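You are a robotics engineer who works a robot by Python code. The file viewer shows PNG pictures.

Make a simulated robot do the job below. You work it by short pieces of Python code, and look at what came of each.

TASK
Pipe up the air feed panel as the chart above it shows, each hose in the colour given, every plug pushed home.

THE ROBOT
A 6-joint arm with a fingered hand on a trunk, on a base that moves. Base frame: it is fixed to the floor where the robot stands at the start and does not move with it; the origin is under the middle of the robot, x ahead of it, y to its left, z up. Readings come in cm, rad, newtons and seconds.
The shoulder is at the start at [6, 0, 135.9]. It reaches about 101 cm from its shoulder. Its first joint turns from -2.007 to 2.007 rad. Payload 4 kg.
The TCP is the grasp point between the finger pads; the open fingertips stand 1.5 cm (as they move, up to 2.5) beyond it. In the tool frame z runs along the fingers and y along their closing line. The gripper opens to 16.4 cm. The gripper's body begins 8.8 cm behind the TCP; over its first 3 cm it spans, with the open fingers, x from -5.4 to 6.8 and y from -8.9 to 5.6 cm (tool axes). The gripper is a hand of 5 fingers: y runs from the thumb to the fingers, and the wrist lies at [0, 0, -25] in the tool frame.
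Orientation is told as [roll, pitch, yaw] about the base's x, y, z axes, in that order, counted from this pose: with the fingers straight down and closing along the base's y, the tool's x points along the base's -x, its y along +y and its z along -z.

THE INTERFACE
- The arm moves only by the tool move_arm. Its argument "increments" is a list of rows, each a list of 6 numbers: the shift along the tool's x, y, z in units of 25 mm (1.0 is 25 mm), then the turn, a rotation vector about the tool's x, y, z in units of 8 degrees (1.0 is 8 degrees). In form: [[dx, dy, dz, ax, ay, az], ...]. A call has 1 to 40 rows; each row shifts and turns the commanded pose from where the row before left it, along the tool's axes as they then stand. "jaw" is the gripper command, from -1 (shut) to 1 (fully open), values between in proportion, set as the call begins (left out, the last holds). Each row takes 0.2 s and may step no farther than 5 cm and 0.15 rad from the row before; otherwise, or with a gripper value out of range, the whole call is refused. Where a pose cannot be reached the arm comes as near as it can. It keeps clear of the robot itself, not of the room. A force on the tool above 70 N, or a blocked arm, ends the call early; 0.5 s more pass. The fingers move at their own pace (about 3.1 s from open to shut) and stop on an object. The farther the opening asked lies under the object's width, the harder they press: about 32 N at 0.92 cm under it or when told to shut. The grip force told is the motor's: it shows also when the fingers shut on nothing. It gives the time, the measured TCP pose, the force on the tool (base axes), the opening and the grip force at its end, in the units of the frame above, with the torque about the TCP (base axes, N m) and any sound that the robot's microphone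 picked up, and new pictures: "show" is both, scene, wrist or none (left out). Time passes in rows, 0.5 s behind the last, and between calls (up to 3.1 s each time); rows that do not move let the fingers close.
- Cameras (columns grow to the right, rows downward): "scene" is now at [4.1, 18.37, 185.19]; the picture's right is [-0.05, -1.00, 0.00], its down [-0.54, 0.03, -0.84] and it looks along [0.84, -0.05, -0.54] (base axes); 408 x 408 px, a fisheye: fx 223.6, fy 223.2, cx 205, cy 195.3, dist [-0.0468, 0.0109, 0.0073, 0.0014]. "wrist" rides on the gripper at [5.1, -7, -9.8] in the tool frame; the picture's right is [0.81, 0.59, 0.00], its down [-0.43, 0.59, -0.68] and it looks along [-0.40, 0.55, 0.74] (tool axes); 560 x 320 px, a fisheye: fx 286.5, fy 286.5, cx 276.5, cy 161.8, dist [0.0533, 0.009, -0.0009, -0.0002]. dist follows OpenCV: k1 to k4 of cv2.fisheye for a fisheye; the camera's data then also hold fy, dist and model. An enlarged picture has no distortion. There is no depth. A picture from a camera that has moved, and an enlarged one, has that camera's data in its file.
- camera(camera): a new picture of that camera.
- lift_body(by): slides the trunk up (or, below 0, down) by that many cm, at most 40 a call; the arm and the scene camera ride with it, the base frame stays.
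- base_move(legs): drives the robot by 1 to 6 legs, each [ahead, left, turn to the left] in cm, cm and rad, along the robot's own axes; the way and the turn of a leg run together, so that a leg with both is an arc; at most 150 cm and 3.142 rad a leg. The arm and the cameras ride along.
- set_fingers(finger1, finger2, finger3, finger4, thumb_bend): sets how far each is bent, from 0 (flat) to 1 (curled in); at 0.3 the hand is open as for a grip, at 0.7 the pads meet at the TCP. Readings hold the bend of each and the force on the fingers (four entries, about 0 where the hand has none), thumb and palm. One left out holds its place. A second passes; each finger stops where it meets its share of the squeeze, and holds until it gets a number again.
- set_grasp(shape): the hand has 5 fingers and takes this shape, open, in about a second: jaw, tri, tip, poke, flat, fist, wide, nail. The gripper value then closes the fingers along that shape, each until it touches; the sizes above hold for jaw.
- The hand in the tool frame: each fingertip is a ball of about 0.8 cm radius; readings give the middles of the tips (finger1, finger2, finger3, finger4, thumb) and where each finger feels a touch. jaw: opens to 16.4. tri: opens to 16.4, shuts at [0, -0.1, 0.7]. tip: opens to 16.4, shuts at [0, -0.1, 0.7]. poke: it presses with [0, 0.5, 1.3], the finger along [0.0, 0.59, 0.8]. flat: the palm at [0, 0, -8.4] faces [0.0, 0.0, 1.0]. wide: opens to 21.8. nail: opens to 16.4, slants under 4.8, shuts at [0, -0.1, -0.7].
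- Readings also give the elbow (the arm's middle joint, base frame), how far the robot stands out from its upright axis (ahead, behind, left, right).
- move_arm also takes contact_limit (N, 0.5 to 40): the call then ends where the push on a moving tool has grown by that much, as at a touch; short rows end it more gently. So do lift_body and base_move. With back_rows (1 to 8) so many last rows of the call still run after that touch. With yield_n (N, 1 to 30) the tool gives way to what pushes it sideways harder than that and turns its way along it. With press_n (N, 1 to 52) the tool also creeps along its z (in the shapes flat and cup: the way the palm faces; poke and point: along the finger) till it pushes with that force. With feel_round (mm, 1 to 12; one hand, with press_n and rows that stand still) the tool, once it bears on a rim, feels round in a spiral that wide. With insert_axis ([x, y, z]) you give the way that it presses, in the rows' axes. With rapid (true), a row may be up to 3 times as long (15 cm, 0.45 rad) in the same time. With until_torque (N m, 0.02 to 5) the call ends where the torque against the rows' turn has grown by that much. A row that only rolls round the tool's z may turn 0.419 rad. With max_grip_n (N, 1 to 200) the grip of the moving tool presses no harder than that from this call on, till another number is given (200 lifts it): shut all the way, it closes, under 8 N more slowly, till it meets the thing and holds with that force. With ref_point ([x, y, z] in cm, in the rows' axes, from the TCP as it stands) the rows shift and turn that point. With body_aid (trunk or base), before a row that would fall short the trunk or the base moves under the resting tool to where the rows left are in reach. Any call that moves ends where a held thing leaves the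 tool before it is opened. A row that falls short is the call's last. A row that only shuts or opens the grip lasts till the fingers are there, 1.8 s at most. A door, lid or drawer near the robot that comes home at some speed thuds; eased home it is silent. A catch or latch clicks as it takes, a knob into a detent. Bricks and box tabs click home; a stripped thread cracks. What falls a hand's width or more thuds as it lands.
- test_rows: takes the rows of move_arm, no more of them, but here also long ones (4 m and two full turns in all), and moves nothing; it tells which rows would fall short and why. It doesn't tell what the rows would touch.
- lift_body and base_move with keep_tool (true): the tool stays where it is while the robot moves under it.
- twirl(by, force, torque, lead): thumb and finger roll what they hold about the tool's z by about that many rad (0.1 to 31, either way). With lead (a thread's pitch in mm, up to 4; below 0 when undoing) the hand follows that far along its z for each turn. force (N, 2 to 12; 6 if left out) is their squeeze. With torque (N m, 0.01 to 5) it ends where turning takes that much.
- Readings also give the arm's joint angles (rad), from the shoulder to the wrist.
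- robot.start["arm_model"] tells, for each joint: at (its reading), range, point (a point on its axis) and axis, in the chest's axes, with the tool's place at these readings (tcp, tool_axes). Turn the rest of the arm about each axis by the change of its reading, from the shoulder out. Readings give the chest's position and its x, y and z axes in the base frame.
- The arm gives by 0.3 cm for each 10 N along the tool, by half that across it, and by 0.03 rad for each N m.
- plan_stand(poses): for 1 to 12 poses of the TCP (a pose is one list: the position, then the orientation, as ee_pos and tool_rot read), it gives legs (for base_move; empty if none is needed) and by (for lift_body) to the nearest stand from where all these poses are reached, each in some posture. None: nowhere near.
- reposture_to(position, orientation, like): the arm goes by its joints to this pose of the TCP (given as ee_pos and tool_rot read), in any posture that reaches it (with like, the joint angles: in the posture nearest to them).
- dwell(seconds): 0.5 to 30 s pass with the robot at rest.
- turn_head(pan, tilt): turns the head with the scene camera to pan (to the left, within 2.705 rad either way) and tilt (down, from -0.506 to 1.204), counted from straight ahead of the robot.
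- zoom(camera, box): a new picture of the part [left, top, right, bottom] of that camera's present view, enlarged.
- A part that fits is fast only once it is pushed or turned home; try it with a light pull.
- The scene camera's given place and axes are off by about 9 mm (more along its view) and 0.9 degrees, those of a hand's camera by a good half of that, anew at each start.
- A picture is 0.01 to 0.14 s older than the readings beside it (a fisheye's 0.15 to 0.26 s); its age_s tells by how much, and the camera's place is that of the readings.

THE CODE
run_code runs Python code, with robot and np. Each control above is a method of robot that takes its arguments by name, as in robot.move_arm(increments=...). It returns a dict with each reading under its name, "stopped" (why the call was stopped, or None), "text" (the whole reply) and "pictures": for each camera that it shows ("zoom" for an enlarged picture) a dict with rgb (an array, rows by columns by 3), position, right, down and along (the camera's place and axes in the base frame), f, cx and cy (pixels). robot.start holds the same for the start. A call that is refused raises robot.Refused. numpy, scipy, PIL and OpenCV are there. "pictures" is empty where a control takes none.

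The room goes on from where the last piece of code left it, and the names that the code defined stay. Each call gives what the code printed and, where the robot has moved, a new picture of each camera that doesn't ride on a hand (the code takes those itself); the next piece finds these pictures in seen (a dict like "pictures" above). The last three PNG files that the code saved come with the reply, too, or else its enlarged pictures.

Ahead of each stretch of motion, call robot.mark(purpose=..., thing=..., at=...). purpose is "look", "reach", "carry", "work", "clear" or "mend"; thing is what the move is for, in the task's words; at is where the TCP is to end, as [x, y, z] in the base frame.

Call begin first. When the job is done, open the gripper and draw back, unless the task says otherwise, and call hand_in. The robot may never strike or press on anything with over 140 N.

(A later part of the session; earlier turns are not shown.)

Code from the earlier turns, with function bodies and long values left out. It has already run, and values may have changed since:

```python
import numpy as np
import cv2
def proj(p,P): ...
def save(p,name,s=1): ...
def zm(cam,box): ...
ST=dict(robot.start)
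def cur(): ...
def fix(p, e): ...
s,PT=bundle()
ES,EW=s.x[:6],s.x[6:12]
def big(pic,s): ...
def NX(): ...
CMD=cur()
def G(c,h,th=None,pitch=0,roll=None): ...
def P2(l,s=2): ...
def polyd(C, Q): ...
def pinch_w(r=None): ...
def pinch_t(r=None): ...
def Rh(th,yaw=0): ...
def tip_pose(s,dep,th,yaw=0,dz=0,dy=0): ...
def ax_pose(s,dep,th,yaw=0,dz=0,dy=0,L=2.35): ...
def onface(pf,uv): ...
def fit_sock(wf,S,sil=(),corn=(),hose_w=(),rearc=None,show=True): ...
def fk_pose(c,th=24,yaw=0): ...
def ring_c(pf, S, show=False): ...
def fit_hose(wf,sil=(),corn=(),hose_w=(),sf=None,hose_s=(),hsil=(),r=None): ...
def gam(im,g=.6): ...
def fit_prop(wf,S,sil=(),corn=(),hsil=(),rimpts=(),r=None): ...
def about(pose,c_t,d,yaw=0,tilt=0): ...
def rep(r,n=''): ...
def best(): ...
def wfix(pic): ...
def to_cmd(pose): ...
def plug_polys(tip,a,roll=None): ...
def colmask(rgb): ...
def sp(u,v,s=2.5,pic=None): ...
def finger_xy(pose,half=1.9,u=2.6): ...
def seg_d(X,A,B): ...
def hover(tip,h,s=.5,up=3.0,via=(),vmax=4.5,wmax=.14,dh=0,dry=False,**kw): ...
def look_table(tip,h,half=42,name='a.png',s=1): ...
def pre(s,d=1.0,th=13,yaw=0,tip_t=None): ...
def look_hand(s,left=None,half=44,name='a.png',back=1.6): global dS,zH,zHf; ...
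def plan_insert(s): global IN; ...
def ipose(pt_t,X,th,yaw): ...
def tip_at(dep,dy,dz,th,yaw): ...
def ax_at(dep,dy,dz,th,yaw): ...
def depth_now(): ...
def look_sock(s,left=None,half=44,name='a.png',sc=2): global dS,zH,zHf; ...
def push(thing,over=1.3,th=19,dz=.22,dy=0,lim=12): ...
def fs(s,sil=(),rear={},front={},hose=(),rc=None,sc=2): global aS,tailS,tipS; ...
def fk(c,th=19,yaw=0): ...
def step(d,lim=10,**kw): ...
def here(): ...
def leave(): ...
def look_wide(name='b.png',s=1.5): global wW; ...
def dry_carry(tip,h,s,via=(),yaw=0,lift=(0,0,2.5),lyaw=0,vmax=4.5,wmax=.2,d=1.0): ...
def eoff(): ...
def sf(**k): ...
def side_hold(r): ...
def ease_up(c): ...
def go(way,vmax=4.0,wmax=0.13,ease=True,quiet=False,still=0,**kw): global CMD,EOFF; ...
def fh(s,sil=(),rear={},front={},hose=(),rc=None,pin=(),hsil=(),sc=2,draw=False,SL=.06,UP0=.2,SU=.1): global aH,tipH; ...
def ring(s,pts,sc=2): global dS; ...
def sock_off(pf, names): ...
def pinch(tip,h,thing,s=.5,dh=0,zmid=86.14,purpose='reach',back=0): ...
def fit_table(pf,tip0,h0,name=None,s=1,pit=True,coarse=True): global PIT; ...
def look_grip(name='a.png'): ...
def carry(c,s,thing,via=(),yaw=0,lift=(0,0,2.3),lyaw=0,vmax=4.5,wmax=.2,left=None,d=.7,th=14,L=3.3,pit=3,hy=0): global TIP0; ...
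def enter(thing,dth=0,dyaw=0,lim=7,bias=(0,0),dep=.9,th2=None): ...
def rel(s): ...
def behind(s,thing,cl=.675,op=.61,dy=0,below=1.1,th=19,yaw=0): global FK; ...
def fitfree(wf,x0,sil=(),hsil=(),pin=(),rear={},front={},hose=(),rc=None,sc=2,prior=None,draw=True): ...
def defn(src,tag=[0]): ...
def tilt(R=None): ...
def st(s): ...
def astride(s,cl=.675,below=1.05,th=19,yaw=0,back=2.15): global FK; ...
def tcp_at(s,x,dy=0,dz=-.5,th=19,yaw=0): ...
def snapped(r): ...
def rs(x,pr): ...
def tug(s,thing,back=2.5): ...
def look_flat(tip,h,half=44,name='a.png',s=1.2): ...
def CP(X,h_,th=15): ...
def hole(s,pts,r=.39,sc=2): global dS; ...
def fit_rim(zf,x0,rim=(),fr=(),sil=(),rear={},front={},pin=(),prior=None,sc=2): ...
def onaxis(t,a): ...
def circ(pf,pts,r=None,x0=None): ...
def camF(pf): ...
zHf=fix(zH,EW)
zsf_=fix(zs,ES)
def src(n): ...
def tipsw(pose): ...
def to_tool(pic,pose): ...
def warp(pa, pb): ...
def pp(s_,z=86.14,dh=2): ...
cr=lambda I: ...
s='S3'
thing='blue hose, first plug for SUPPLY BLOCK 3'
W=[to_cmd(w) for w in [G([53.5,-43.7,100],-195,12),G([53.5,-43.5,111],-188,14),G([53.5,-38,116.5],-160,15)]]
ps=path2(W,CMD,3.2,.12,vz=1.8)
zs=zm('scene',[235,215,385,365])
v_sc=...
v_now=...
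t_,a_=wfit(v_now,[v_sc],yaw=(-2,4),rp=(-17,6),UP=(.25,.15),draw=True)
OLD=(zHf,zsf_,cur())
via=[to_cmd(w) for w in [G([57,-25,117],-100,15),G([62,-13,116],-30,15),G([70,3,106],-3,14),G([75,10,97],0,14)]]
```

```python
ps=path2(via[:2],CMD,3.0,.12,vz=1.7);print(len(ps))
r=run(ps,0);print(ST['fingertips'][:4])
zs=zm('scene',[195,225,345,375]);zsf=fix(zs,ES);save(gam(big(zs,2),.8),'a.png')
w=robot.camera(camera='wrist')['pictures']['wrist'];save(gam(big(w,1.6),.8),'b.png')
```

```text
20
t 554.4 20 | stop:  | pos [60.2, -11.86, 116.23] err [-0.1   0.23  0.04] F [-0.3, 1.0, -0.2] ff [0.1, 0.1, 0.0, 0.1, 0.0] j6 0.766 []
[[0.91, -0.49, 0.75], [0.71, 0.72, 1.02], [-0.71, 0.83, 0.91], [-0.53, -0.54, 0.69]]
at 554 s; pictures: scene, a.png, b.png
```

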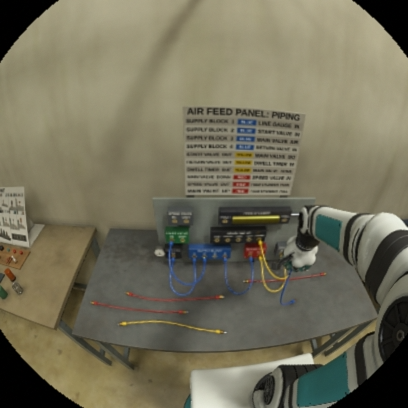

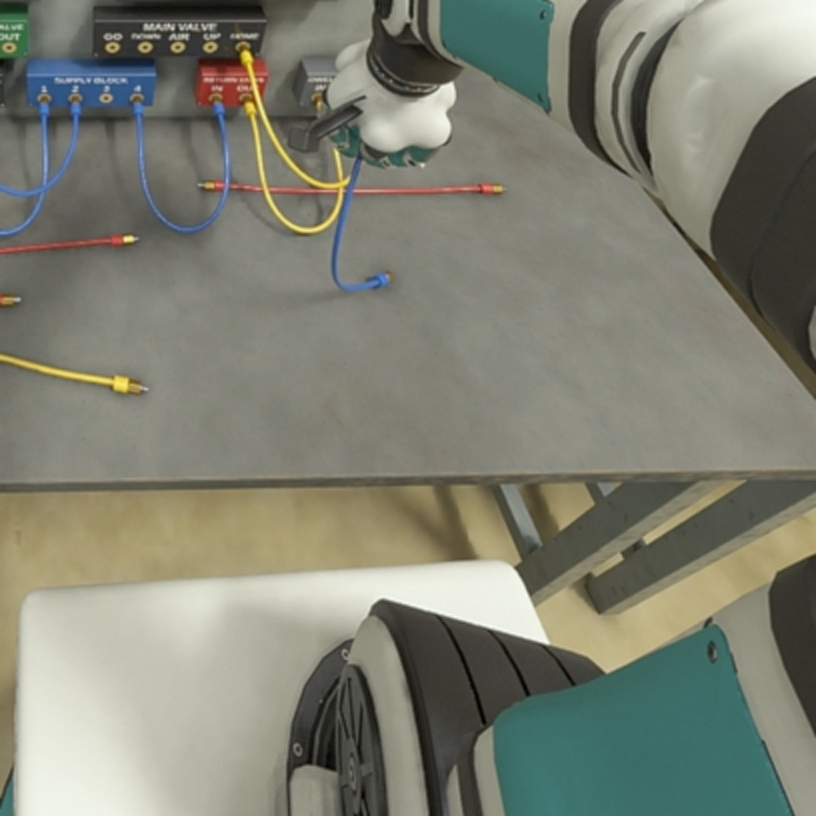

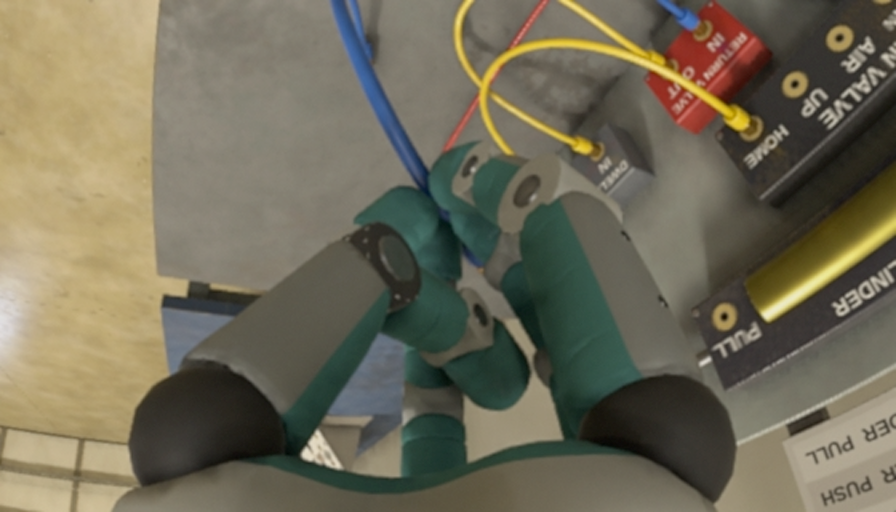

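```python
glook();A0=warp(to_tool(OLD[0],OLD[2]),to_tool(zHf,cur()))
cr=lambda I:cv2.resize(I[0:440,0:340],None,fx=2.3,fy=2.3,interpolation=cv2.INTER_CUBIC)
save(np.hstack([gam(cr(A0),.7),gam(cr(zHf['rgb']),.6)]),'c.png');print(np.round(sp(390,277,2),1),ST['bend'])
```

```text
[ 62.8 -24.   85.8] [0.68, 0.66, 0.67, 0.71, 1.0]
at 554 s; pictures: a.png, b.png, c.png
```

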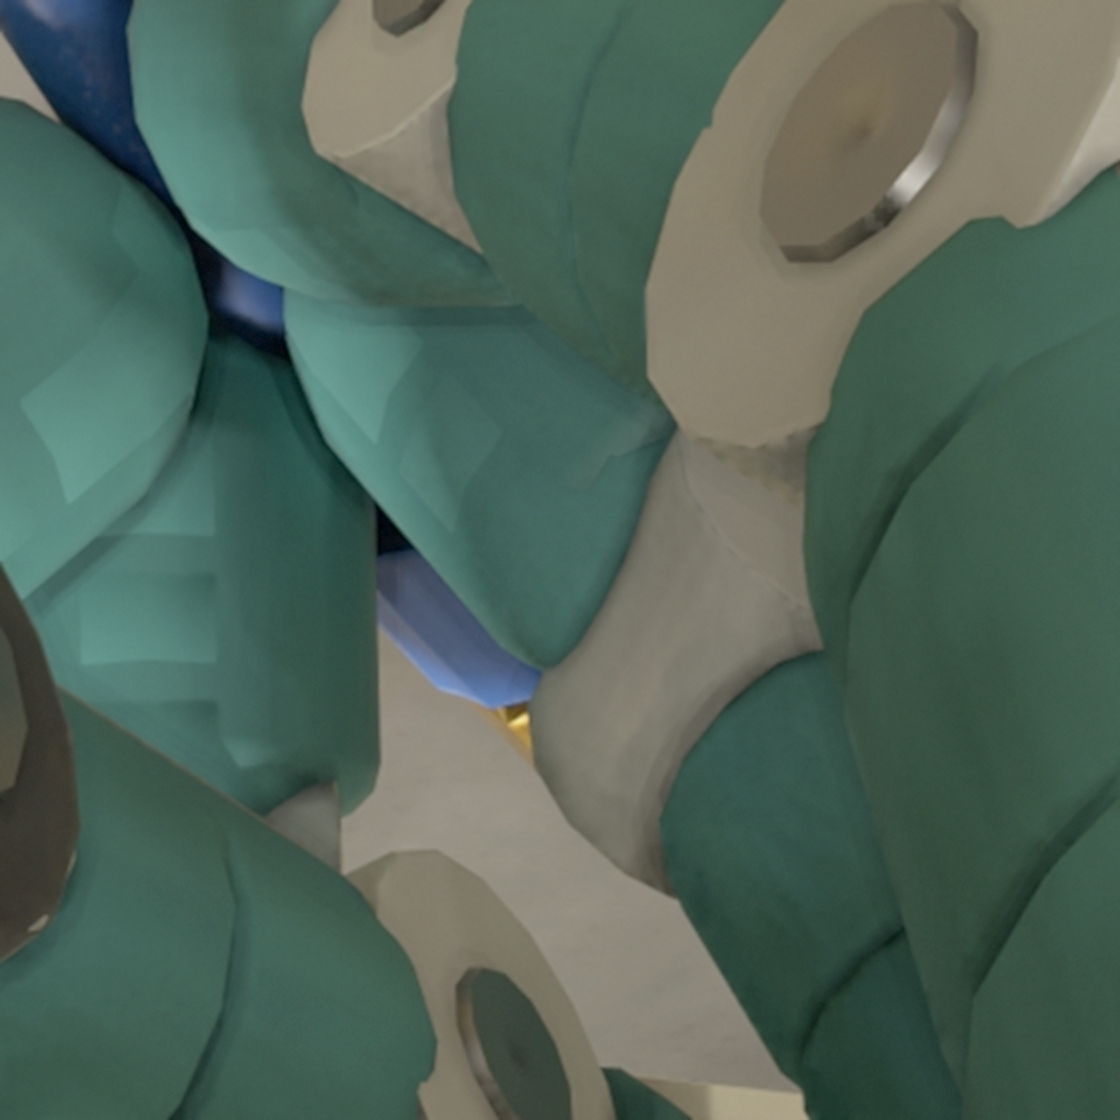

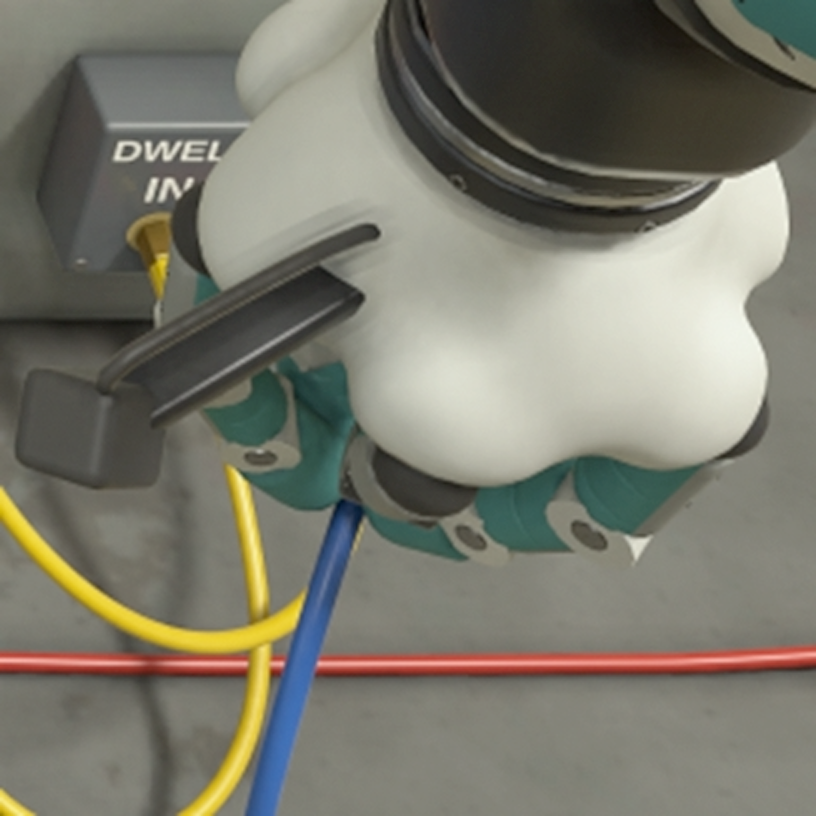

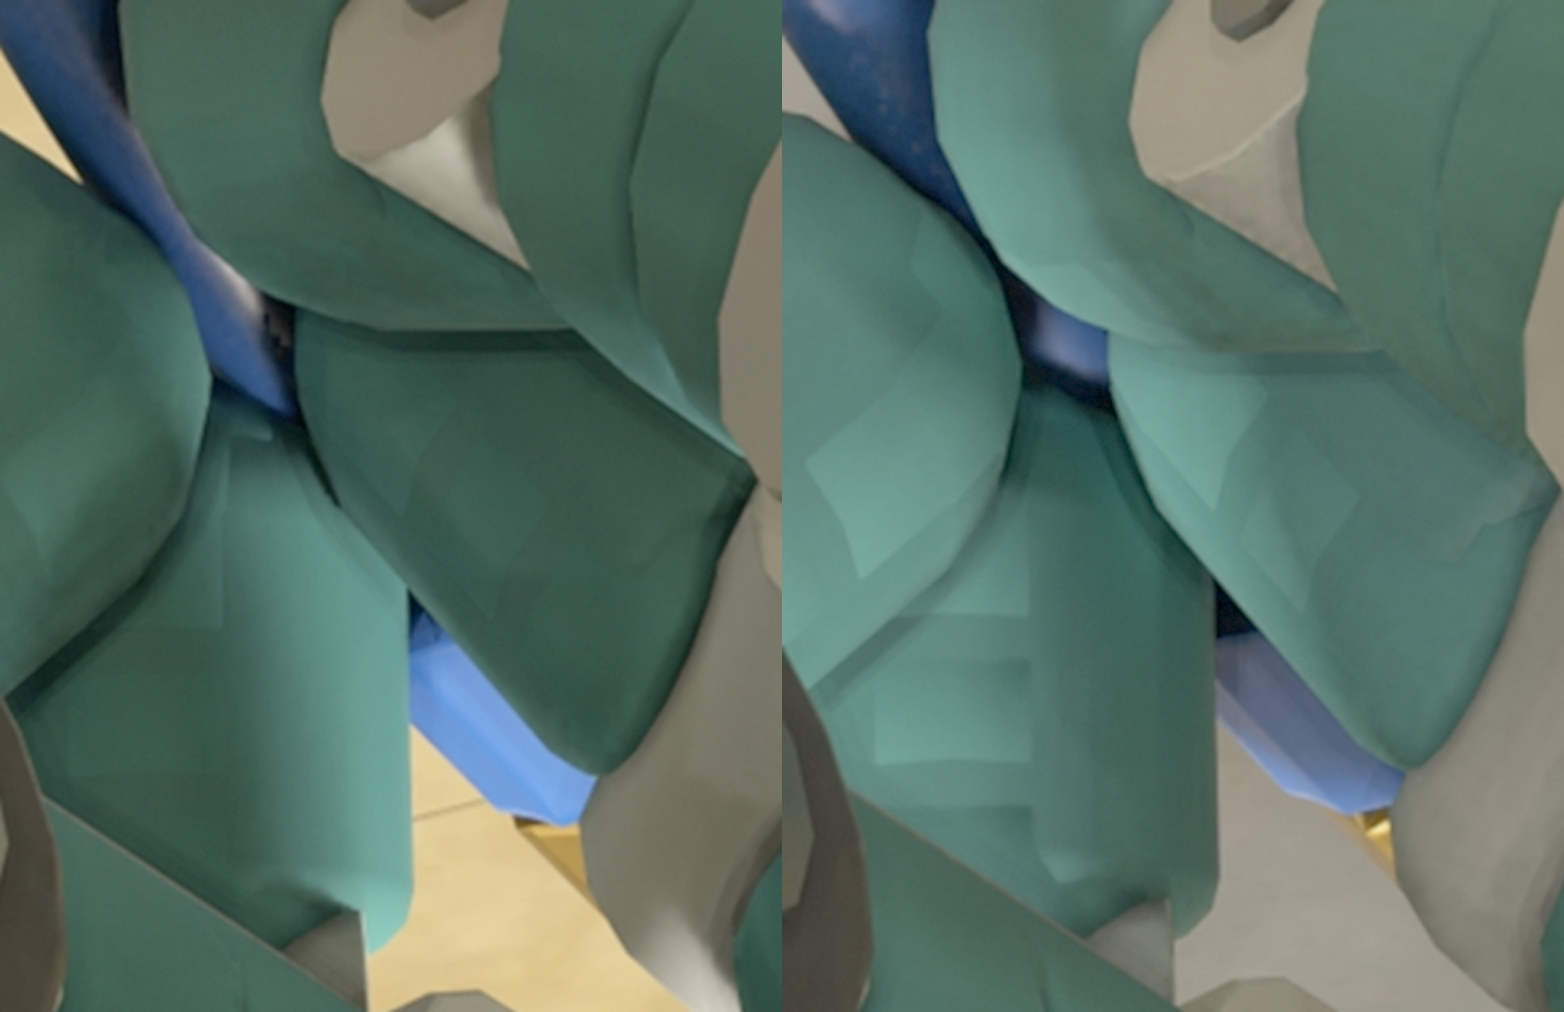

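```python
defn('''
NS=19;LHOSE=37.1;HP=dict(w=3.7e-4,mp=.0154,mu=.8)
def rod_pos(T,x0,ls): return x0+np.vstack([[0,0,0],np.cumsum(T*ls[:,None],0)])
def rod_step(T,x0,t0,Xp,Np,L=36.,end=None,obs=None,it=300):
    # hose leaves x0 along t0; last segment is the free plug (or the end is clamped: end=(point,tangent))
    n=len(T);l=L/(n-1);ls=np.r_[np.full(n-1,l),4.0 if end is None else 1e-3]
    wt=np.r_[0,np.full(n-1,HP['w']*l),0.]
    if end is None: wt[-2]+=HP['mp']*.55;wt[-1]+=HP['mp']*.45
    rad=np.r_[np.full(n-1,.3),.68,.3]+85.07;kb=np.r_[2/l,np.full(n-2,1/l),2/l];K=.25;out={}
    def f(v):
        V=v.reshape(-1,3);nv=np.linalg.norm(V,axis=1,keepdims=True);T=V/nv;X=rod_pos(T,x0,ls)
        D=np.diff(np.vstack([t0,T]),axis=0);E=.5*(kb*(D**2).sum(1)).sum()+(wt*(X[:,2]-85)).sum()+.05*((nv-1)**2).sum()
        gT=kb[:,None]*D;gT[:-1]-=kb[1:,None]*D[1:];gX=np.zeros_like(X);gX[:,2]=wt
        pen=np.maximum(rad-X[:,2],0);E+=.5*K*(pen**2).sum();gX[:,2]-=K*pen;out['N']=K*pen;out['X']=X
        if Xp is not None:
            d=X[:,:2]-Xp[:,:2];m=np.sqrt((d**2).sum(1)+.03**2);E+=HP['mu']*(Np*m).sum();gX[:,:2]+=HP['mu']*(Np/m)[:,None]*d
        if obs is not None:
            d=X[:,None]-obs[None];r=np.linalg.norm(d,axis=2);j=r.argmin(1);d=d[np.arange(len(X)),j];r=r.min(1);pn=np.maximum(1.15-r,0);E+=.5*.05*(pn**2).sum();gX-=(.05*pn/r)[:,None]*d
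        if end is not None:
            d=X[-1]-end[0];E+=.1*d@d;gX[-1]+=.2*d;d=T[-1]-end[1];E+=5*d@d;gT[-1]+=10*d
        gT=gT+ls[:,None]*np.cumsum(gX[::-1],0)[::-1][1:]
        g=(gT-(gT*T).sum(1,keepdims=True)*T)/nv+.1*(nv-1)*T;return E,g.ravel()
    o=minimize(f,T.ravel(),jac=True,method='L-BFGS-B',options=dict(maxiter=it,ftol=1e-12,gtol=1e-6,maxcor=30));f(o.x);V=o.x.reshape(-1,3)
    return V/np.linalg.norm(V,axis=1,keepdims=True),out['X'],out['N']
def rod_run(state,way,L=36.,step=1.2,obs=None,log=None):
    # way: [(x,y,z,heading)] of the pinch
    T,X,N,c=state
    for w in way:
        w=np.array(w,float);n=int(np.ceil(max(np.linalg.norm(w[:3]-c[:3])/step,abs(w[3]-c[3])/6,1)))
        for k in range(1,n+1):
            q=c+(w-c)*k/n;T1,X1,N1=rod_step(T,q[:3],-hv(q[3]),X,N,L,obs=obs,it=150);T,X,N=T1,X1,.5*N+.5*N1
            if log is not None: log.append(X)
        c=w
    return T,X,N,c
def rod_flat(c,L=36.):
    T=np.tile(-hv(c[3]),(NS,1));T,X,N=rod_step(T,np.array(c[:3],float),-hv(c[3]),None,None,L);return T,X,N,np.array(c,float)
def rod_rep(st):
    T,X=st[:2];a=T[-1];print('   free tip',np.round(X[-1],1),'h %.0f pitch %.0f'%(np.degrees(np.arctan2(a[1],a[0])),np.degrees(np.arcsin(a[2]))),'minx %.1f'%X[:,0].min())
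def rod_loop(a,b):
    A=PT[a]-2.9*NX();B=PT[b]-2.9*NX();u=np.linspace(0,np.pi,NS);sd=(B-A)/np.linalg.norm(B-A)
    T=-np.cos(u)[:,None]*NX()+np.sin(u)[:,None]*sd;T,X,N=rod_step(T,A,-NX(),None,None,LHOSE,end=(B,NX()),it=2000);return X
''')
import time;t0_=time.time()
LOOPS={k:rod_loop(*k) for k in[('S4','RVin'),('DTin','RVout'),('HOME','DTout'),('S1','LG'),('S2','STin')]}
for k,X in LOOPS.items(): print(k,np.round(X[X[:,0].argmin()],1))
st0=rod_flat([53.5,-43.5,86,-196]);st1=rod_run(st0,[(53.5,-43.7,100,-195),(53.5,-43.5,111,-188),(53.5,-38,116.5,-160)]);rod_rep(st1)
st2=rod_run(st1,[(57,-25,117,-100),(62,-13,116,-30)]);rod_rep(st2);print(time.time()-t0_)
zs=zm('scene',[160,215,330,345]);zsf=fix(zs,ES);im=gam(big(zs,2.5),.8)
for X in list(LOOPS.values())+[st2[1]]:
    for q in (proj(zsf,X)+.5)*2.5: cv2.circle(im,tuple(np.round(q).astype(int)),2,(0,255,0),-1)
save(im,'a.png')
```

```text
('S4', 'RVin') [68.4  0.9 90. ]
('DTin', 'RVout') [ 67.9 -15.   89.9]
('HOME', 'DTout') [ 69.9 -15.3  96.7]
('S1', 'LG') [68.8 25.4 89.8]
('S2', 'STin') [70.  24.2 96.6]
   free tip [ 73.9 -45.7  85.3] h -42 pitch -52 minx 53.5
   free tip [ 64.3 -25.8  85.3] h -55 pitch -36 minx 55.9
1.1809873580932617
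at 554 s; pictures: a.png
```

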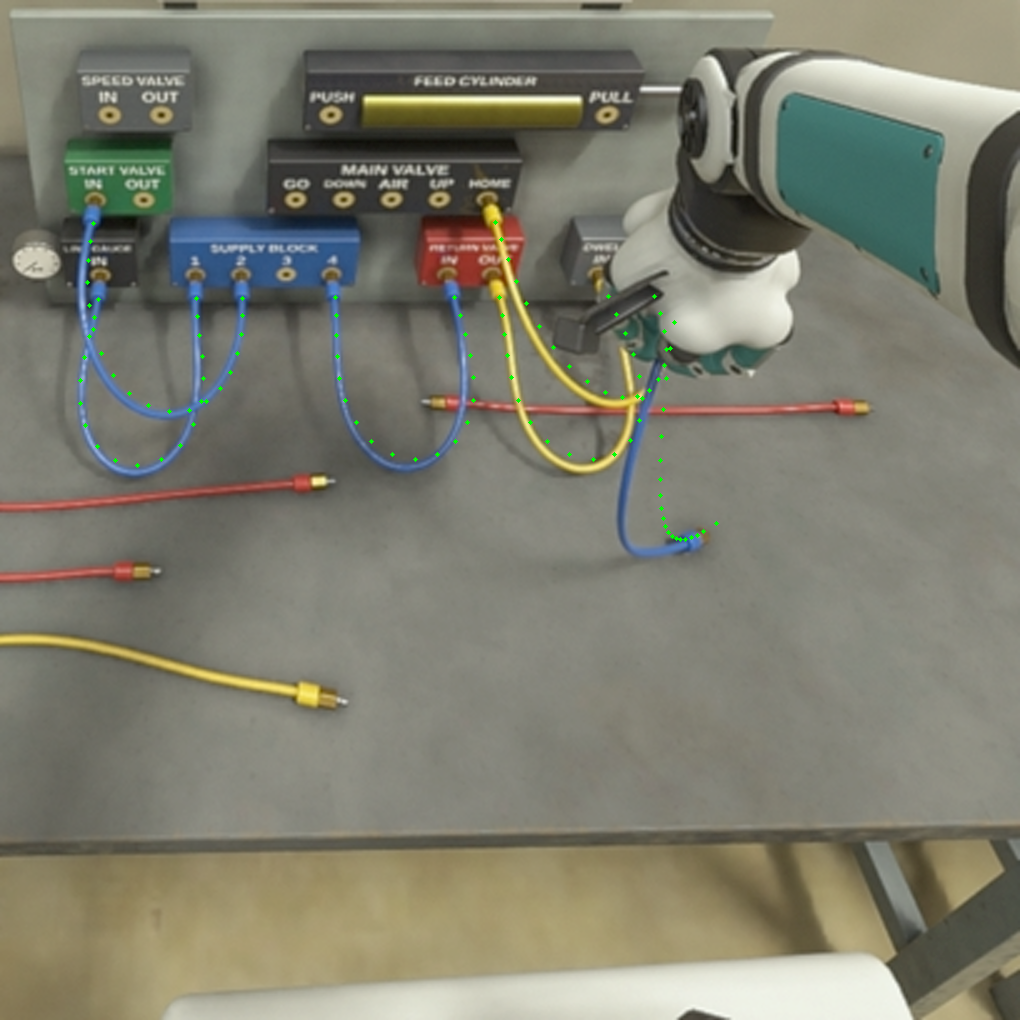

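```python
HP.update(w=4.3e-4,mp=.016,mu=.55)
pw=pinch_w();print(pw,hhead())
st0=rod_flat([54.5,-43.8,86,-196]);st1=rod_run(st0,[(54.5,-44,100,-195),(54.5,-43.5,111,-188),(54.5,-37.5,116.3,-160)]);rod_rep(st1)
st2=rod_run(st1,[(57,-24,116.8,-100),(*(pw-[0,0,.4]),-30)]);rod_rep(st2)
LOOPS={k:rod_loop(*k) for k in LOOPS}
im=gam(big(zs,2.5),.8)
def dots(im,X,col=(0,255,0),pic=None,sc=2.5):
    for q in (proj(pic or zsf,X)+.5)*sc: cv2.circle(im,tuple(np.round(q).astype(int)),2,col,-1)
for X in list(LOOPS.values())+[st2[1]]: dots(im,X)
def dense(Xs): return np.vstack([np.array([np.interp(np.linspace(0,len(X)-1,4*len(X)),np.arange(len(X)),X[:,k]) for k in range(3)]).T for X in Xs])
OBS=dense(LOOPS.values());fin=[(75,10,97,0),(82.3,10.9,93.8,0)]
for way,col in(([(69,3,106,-3)],(255,0,0)),([(58,3,112,-5),(63,12,104,0)],(255,255,0)),([(57,8,110,-5),(62,16,102,0)],(255,0,255)),([(58,0,115,5),(66,8,107,5)],(0,255,255))):
    lg=[];q=rod_run(st2,way+fin,obs=OBS,log=lg);rod_rep(q);print('      minx',min(X[:,0].min() for X in lg));dots(im,q[1],col)
save(im,'a.png')
```

```text
[ 61.061 -12.368 115.501] -30.310501711093895
   free tip [ 74.9 -45.6  85.3] h -43 pitch -49 minx 54.5
   free tip [ 64.6 -24.7  85.3] h -52 pitch -30 minx 55.0
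   free tip [ 63.6 -19.7  85.3] h -98 pitch -6 minx 63.6
      minx 55.182693100151205
   free tip [ 56.3 -15.7  85.4] h -120 pitch -5 minx 56.3
      minx 50.891627819348145
   free tip [ 53.9 -13.6  85.4] h -126 pitch -5 minx 53.9
      minx 49.74103572725343
   free tip [ 57.3 -16.6  85.4] h -118 pitch -5 minx 57.3
      minx 51.24183946487266
at 554 s; pictures: a.png
```

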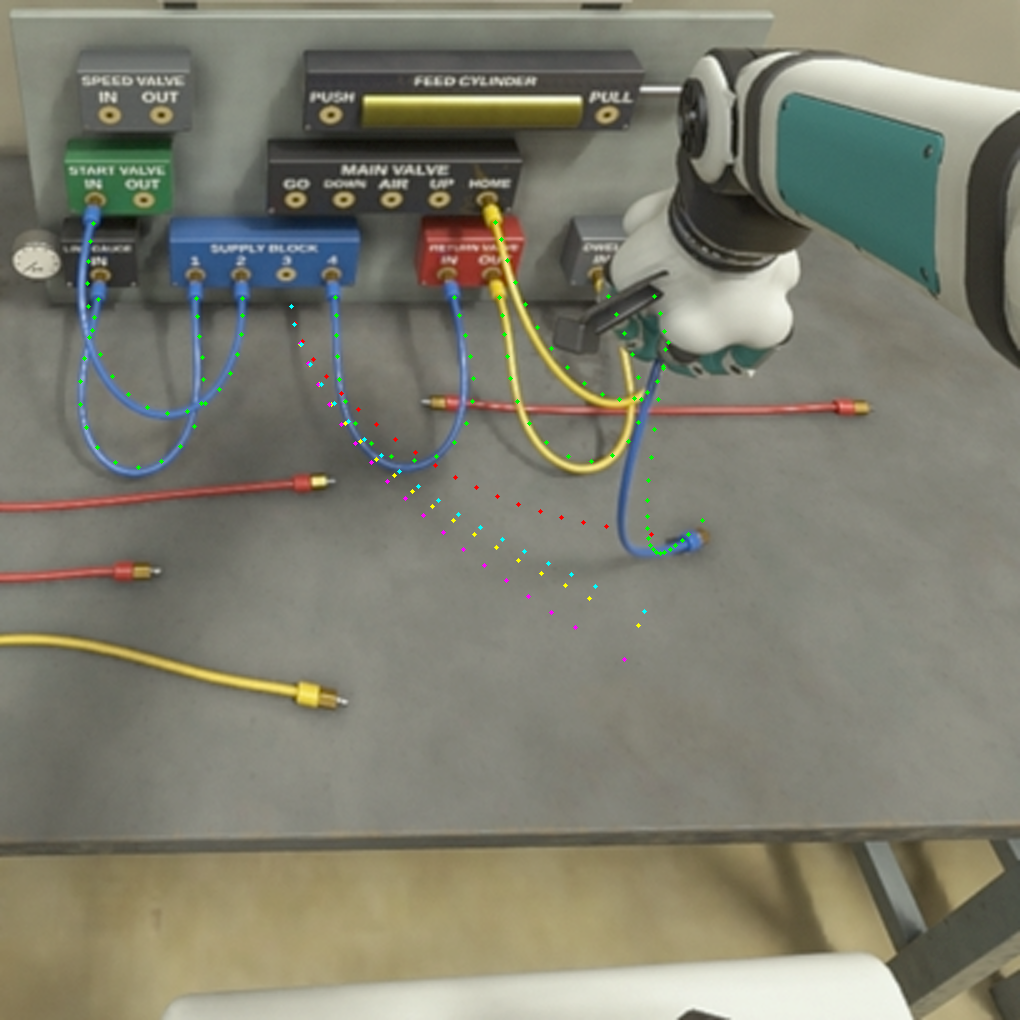

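```python
for way in([(55,6,109,-5),(60,16,101,0)],[(54,4,110,0),(58,14,102,5),(67,15,98,0)],[(55,8,106,-10),(59,17,100,0),(68,14,98,0)],[(53,2,112,-5),(57,12,104,0),(66,14,99,0)]):
    lg=[];q=rod_run(st2,way+fin,obs=OBS,log=lg);rod_rep(q);print('      minx %.1f'%min(X[:,0].min() for X in lg),'to Y1 plug %.1f'%min(np.linalg.norm(X-[51.5,12,85.75],axis=1).min() for X in lg))
```

```text
free tip [ 53.8 -13.6  85.4] h -127 pitch -5 minx 53.8
      minx 48.1 to Y1 plug 8.1
   free tip [ 54.8 -14.4  85.4] h -124 pitch -5 minx 54.8
      minx 47.4 to Y1 plug 8.9
   free tip [ 53.4 -13.2  85.4] h -128 pitch -5 minx 53.4
      minx 48.0 to Y1 plug 7.2
   free tip [ 54.4 -14.1  85.4] h -125 pitch -5 minx 54.4
      minx 46.4 to Y1 plug 9.1
at 554 s; pictures: none, as the robot has not moved
```

```python
via=[to_cmd(w) for w in [G([57.5,5,108.5],-8,14),G([61.5,15.5,101.5],0,14),G([72,12.3,97],0,13)]]
r=hcarry(s,thing,via,th=13,yaw=2,d=1.0,vmax=3,wmax=.1);sview(s);socks(s,['S2','S4','S3'])
zs=zm('scene',[180,235,310,355]);zsf=fix(zs,ES);save(gam(big(zs,2.),.8),'c.png')
```

```text
20 rows th 13.0 yaw 2.0 {'table': (7.88, 'f1', 19), 'panel': (7.06, 'f3', 19), 'blocks': (3.66, 'f3', 19), 'barrel': (7.24, 'wrist', 19)}
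t 559.9 22 | stop:  | pos [79.09, 11.24, 94.72] err [-0.03 -0.02  0.08] F [-0.1, -0.9, 0.8] ff [0.1, 0.1, 0.0, 0.1, 0.1] j6 0.466 []
   tips [[0.71, 0.72, 1.02], [-0.71, 0.83, 0.91]] touch [0, 0] bend [0.66, 0.67] rel [-6.22  0.17  0.16] tcp -7.20 th 12.9
   ring off [-0.055 -0.151] pts 12 / 12
socket at [[402. 355.]]
   ring off [-0.002 -0.15 ] pts 23 / 23
   no ring
   ring off [-0.054 -0.147] pts 12 / 12
   dS [-0.07 -0.01 -0.09]
at 560 s; pictures: scene, a.png, b.png, c.png
```

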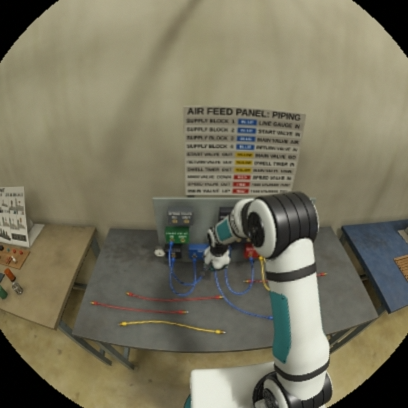

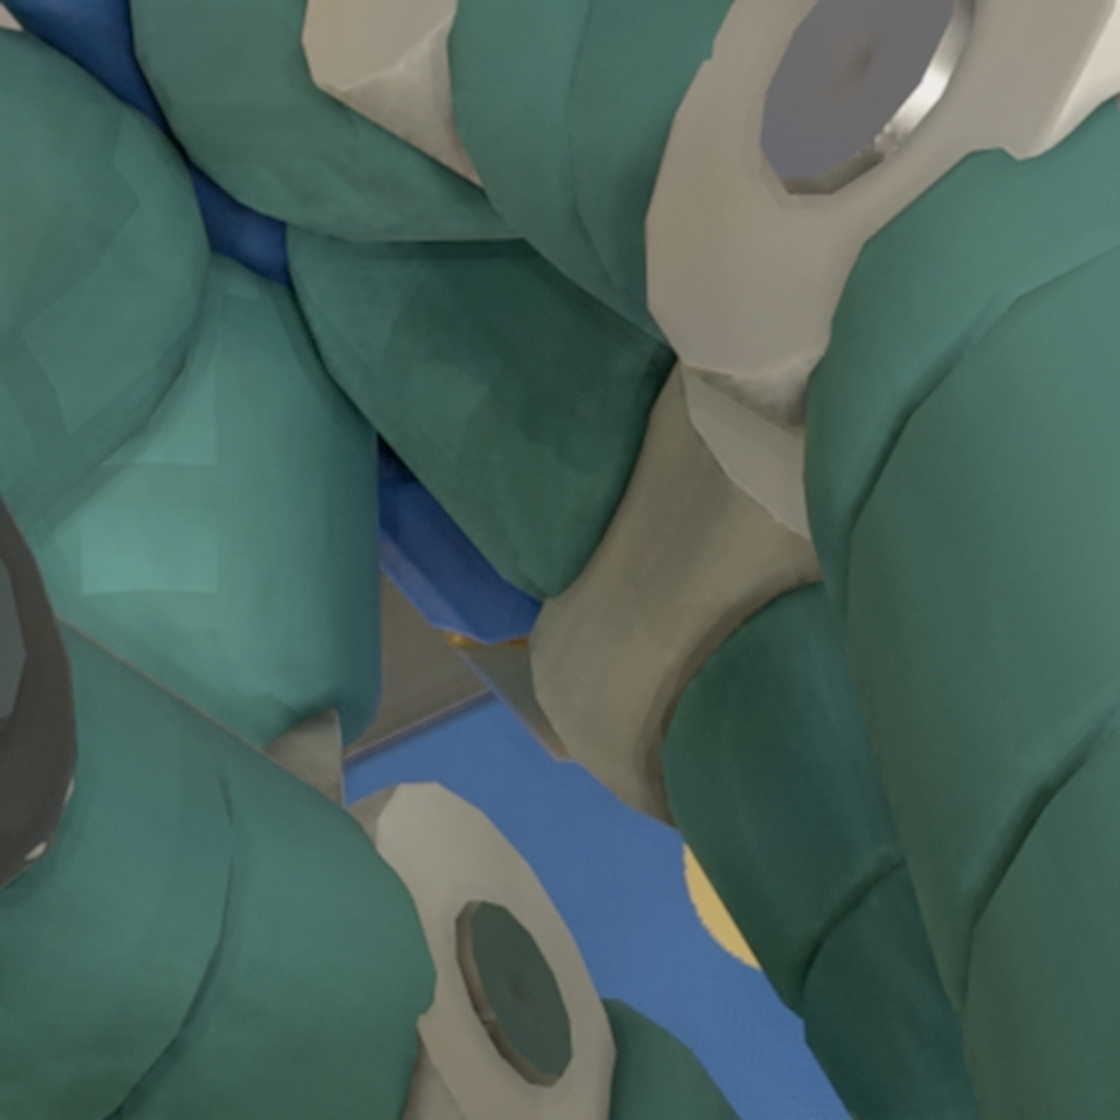

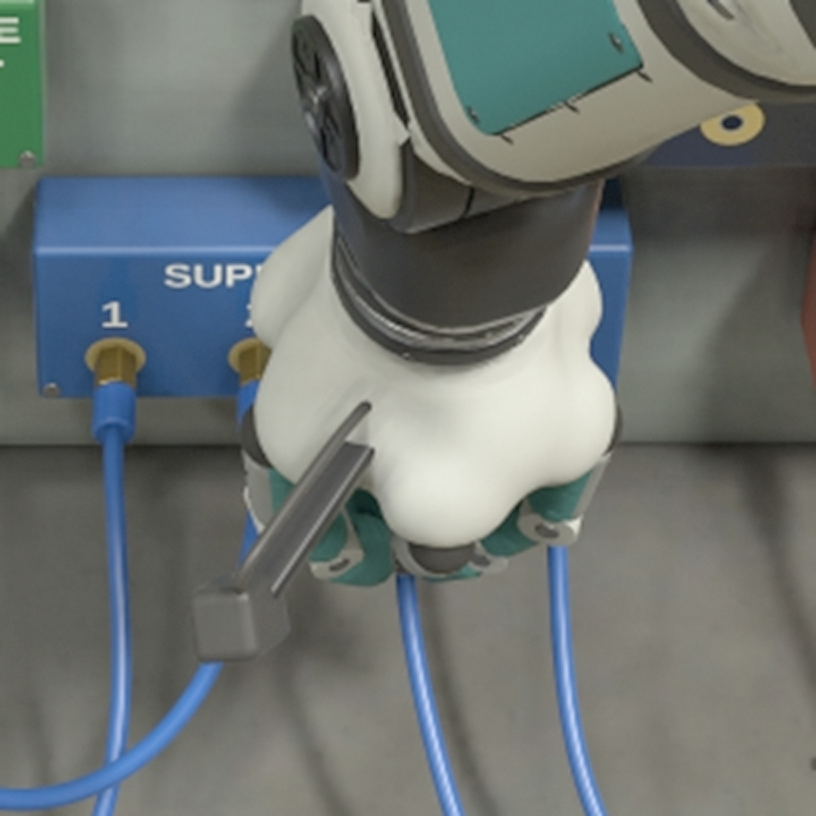

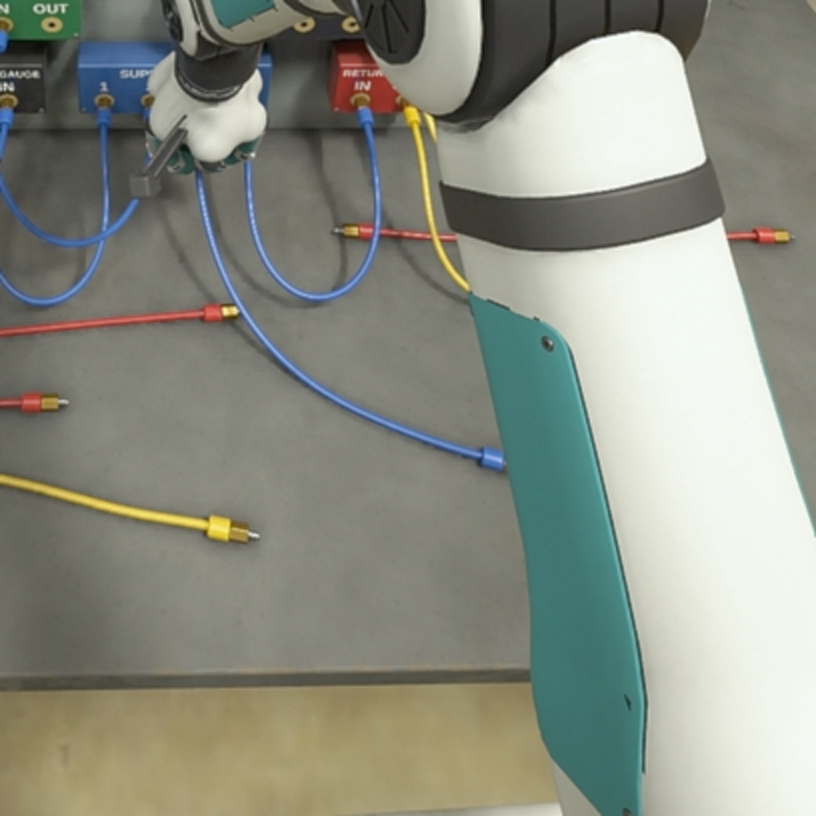

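```python
crop(zHf,(350,440,650,800),k=6,g=.5,name='a.png')
print([np.round(onface(zHf,P2([q],2)[0])-PT[s],2) for q in [(350,756),(420,722),(485,690)]])
ring(s,[(684,846),(686,880),(700,915),(722,946),(755,968)])
```

```text
[array([-0.08, -3.05, -2.08]), array([-0.06, -2.51, -2.09]), array([-0.05, -2.02, -2.1 ])]
ring [-0.06 -0.15] max 0.9
at 560 s; pictures: a.png
```

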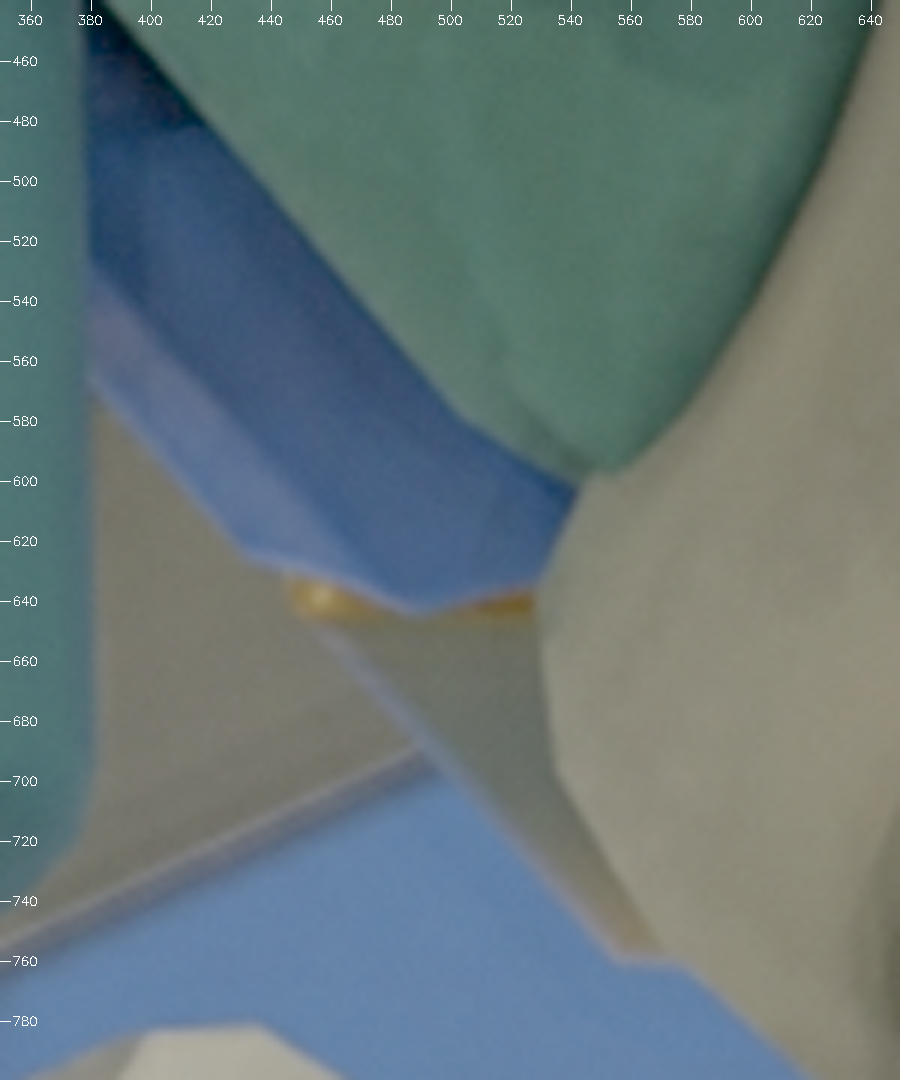

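```python
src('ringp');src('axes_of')
v_now=dict(sil=[(381,569),(407,597),(431,624)],rim=[(382,486),(414,481)],fr=[(445,629),(490,644),(525,635)],hsil=[(452,650),(500,701),(552,757),(572,761)],hose=[(70,5),(135,90),(200,175),(250,240)])
v_s=dict(pic=zsf_,sg=.06,shift=1,hose=[(405,585),(412,650),(430,730),(451,808)])
for k in(0,1,2):
    print(k);t2,a2=wfit(dict(v_now,front={k:(554,760)},rear={k:(446,644)}),[v_s],yaw=(-2,3),rp=(-10,4),UP=(.45,.12),s=s,LAT=(-.03,.07))
t2,a2=wfit(v_now,[v_s],yaw=(-2,3),rp=(-10,4),UP=(.45,.12),s=s,LAT=(-.03,.07))
```

```text
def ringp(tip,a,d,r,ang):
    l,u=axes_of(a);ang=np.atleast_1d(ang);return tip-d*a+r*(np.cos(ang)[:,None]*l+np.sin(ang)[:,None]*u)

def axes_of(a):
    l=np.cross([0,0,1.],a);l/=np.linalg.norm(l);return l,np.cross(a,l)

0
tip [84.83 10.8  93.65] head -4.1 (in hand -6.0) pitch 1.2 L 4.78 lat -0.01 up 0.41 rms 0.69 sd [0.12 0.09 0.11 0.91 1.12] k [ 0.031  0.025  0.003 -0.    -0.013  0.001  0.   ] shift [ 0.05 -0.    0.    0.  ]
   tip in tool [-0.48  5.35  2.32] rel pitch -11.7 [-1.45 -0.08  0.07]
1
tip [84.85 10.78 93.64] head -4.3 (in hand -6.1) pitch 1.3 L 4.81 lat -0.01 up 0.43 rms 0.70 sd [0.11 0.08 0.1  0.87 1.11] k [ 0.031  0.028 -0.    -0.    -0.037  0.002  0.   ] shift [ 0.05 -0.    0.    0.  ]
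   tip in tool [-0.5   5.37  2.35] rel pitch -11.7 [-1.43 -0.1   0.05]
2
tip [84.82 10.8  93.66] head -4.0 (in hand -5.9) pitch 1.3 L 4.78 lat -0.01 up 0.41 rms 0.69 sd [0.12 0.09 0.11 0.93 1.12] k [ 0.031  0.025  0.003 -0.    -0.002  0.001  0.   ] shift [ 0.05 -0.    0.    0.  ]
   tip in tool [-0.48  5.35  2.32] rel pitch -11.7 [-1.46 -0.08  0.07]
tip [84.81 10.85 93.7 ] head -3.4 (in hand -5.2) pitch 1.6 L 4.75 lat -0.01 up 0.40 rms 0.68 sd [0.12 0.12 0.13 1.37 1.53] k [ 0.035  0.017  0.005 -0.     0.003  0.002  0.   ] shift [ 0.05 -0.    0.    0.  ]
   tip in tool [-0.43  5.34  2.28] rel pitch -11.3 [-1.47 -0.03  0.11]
at 560 s; pictures: none, as the robot has not moved
```

```python
t_,a_=wfit(dict(v_now,front={1:(554,760)},rear={1:(446,644)}),[v_s],yaw=(-2,3),rp=(-10,4),UP=(.56,.08),s=s,LAT=(-.03,.07))
dS=np.array([-.05,-.03,-.1]);setgrip(t_,a_);e=aim(s,thing,['S2','S3'],d=.42);dS_=dS.copy();hlook(s);dS=dS_;crop(zHf,(350,440,800,1000),k=4,g=.5,name='a.png')
```

```text
tip [84.95 10.74 93.57] head -4.1 (in hand -6.0) pitch 1.6 L 4.91 lat 0.03 up 0.53 rms 0.71 sd [0.1  0.08 0.1  0.87 1.08] k [ 0.029  0.027  0.001 -0.    -0.022  0.001  0.   ] shift [ 0.07 -0.    0.    0.  ]
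   tip in tool [-0.54  5.45  2.43] rel pitch -11.4 [-1.33 -0.14 -0.01]
t 560.7 4 | stop:  | pos [79.88, 11.53, 94.72] err [-0.1   0.09  0.02] F [-0.5, 0.1, -0.8] ff [0.0, 0.0, 0.1, 0.0, 0.1] j6 0.483 []
   ring off [0.061 0.104] pts 17 / 17
   ring off [0.076 0.097] pts 22 / 22
   dS [0.05 0.05 0.06]
   tip [-0.59  0.04 -0.23]
   ring off [0.076 0.098] pts 22 / 22
at 561 s; pictures: scene, a.png
```

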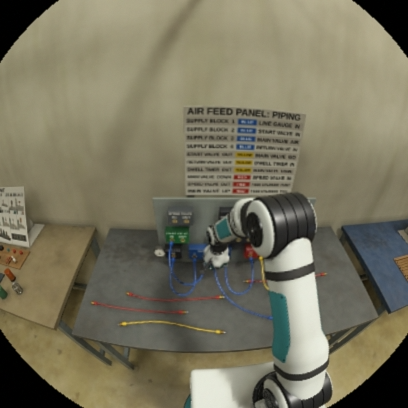

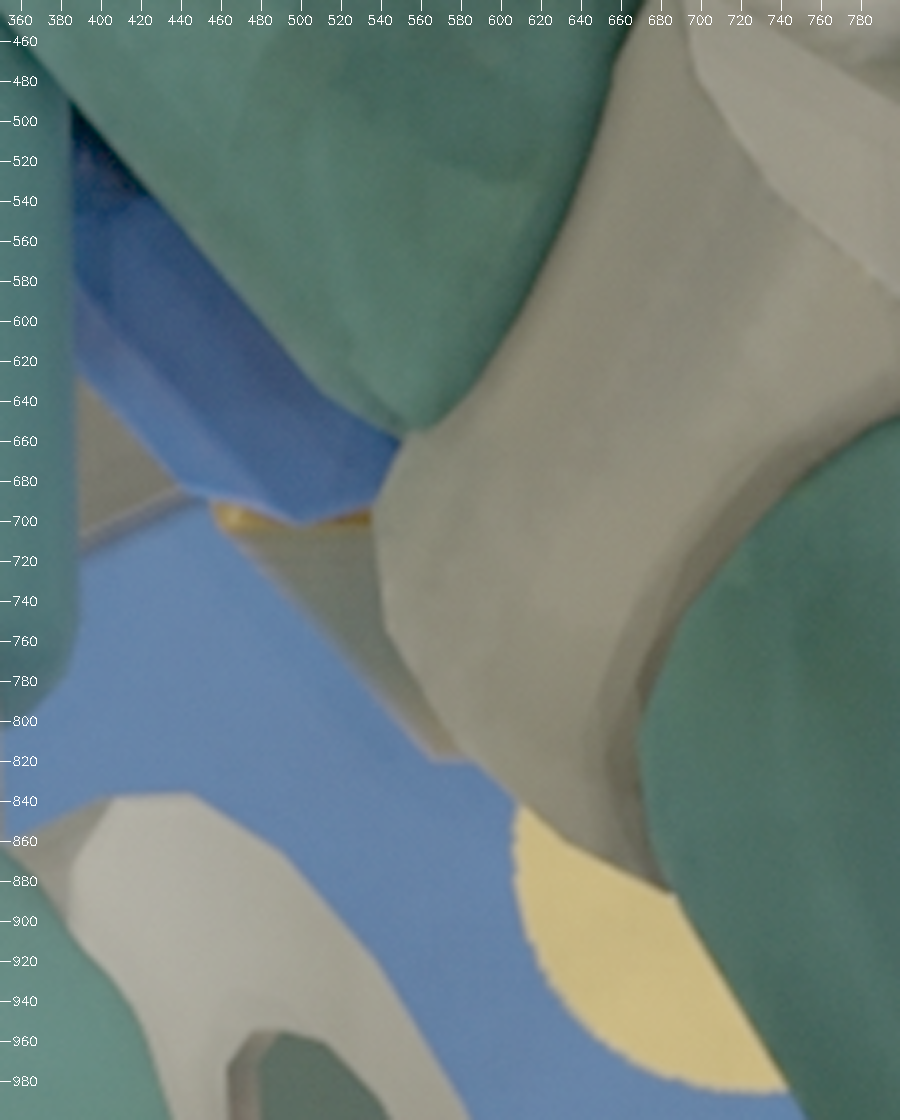

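```python
d=feed(s,thing,gain=.55,dep=.72);dS_=dS.copy();socks(s,['S2','S3']);print(rel(s));crop(zHf,(320,440,720,900),k=4,g=.55,name='b.png')
```

```text
t 562.9 8 | stop: stopped in row 8: the force on the tool changed by as much as was aske | pos [81.01, 11.53, 94.67] err [0. 0. 0.] F [-1.9, 0.3, -1.0] ff [0.0, 0.0, 0.0, 0.0, 0.0] j6 0.51 []
   tips [[0.91, 0.77, 0.95], [-0.8, 0.63, 0.87]] touch [0, 0] bend [0.67, 0.67] rel [-4.44  0.6   0.14] tcp -5.28 th 12.5
   ring off [ 0.052 -0.005] pts 29 / 29
   tip by fingers [ 0.45  0.09 -0.28]
   ring off [0.032 0.011] pts 15 / 15
   ring off [ 0.052 -0.003] pts 28 / 28
   dS [ 0.01  0.03 -0.01]
[-4.41  0.62  0.2 ]
at 563 s; pictures: scene, a.png, b.png
```

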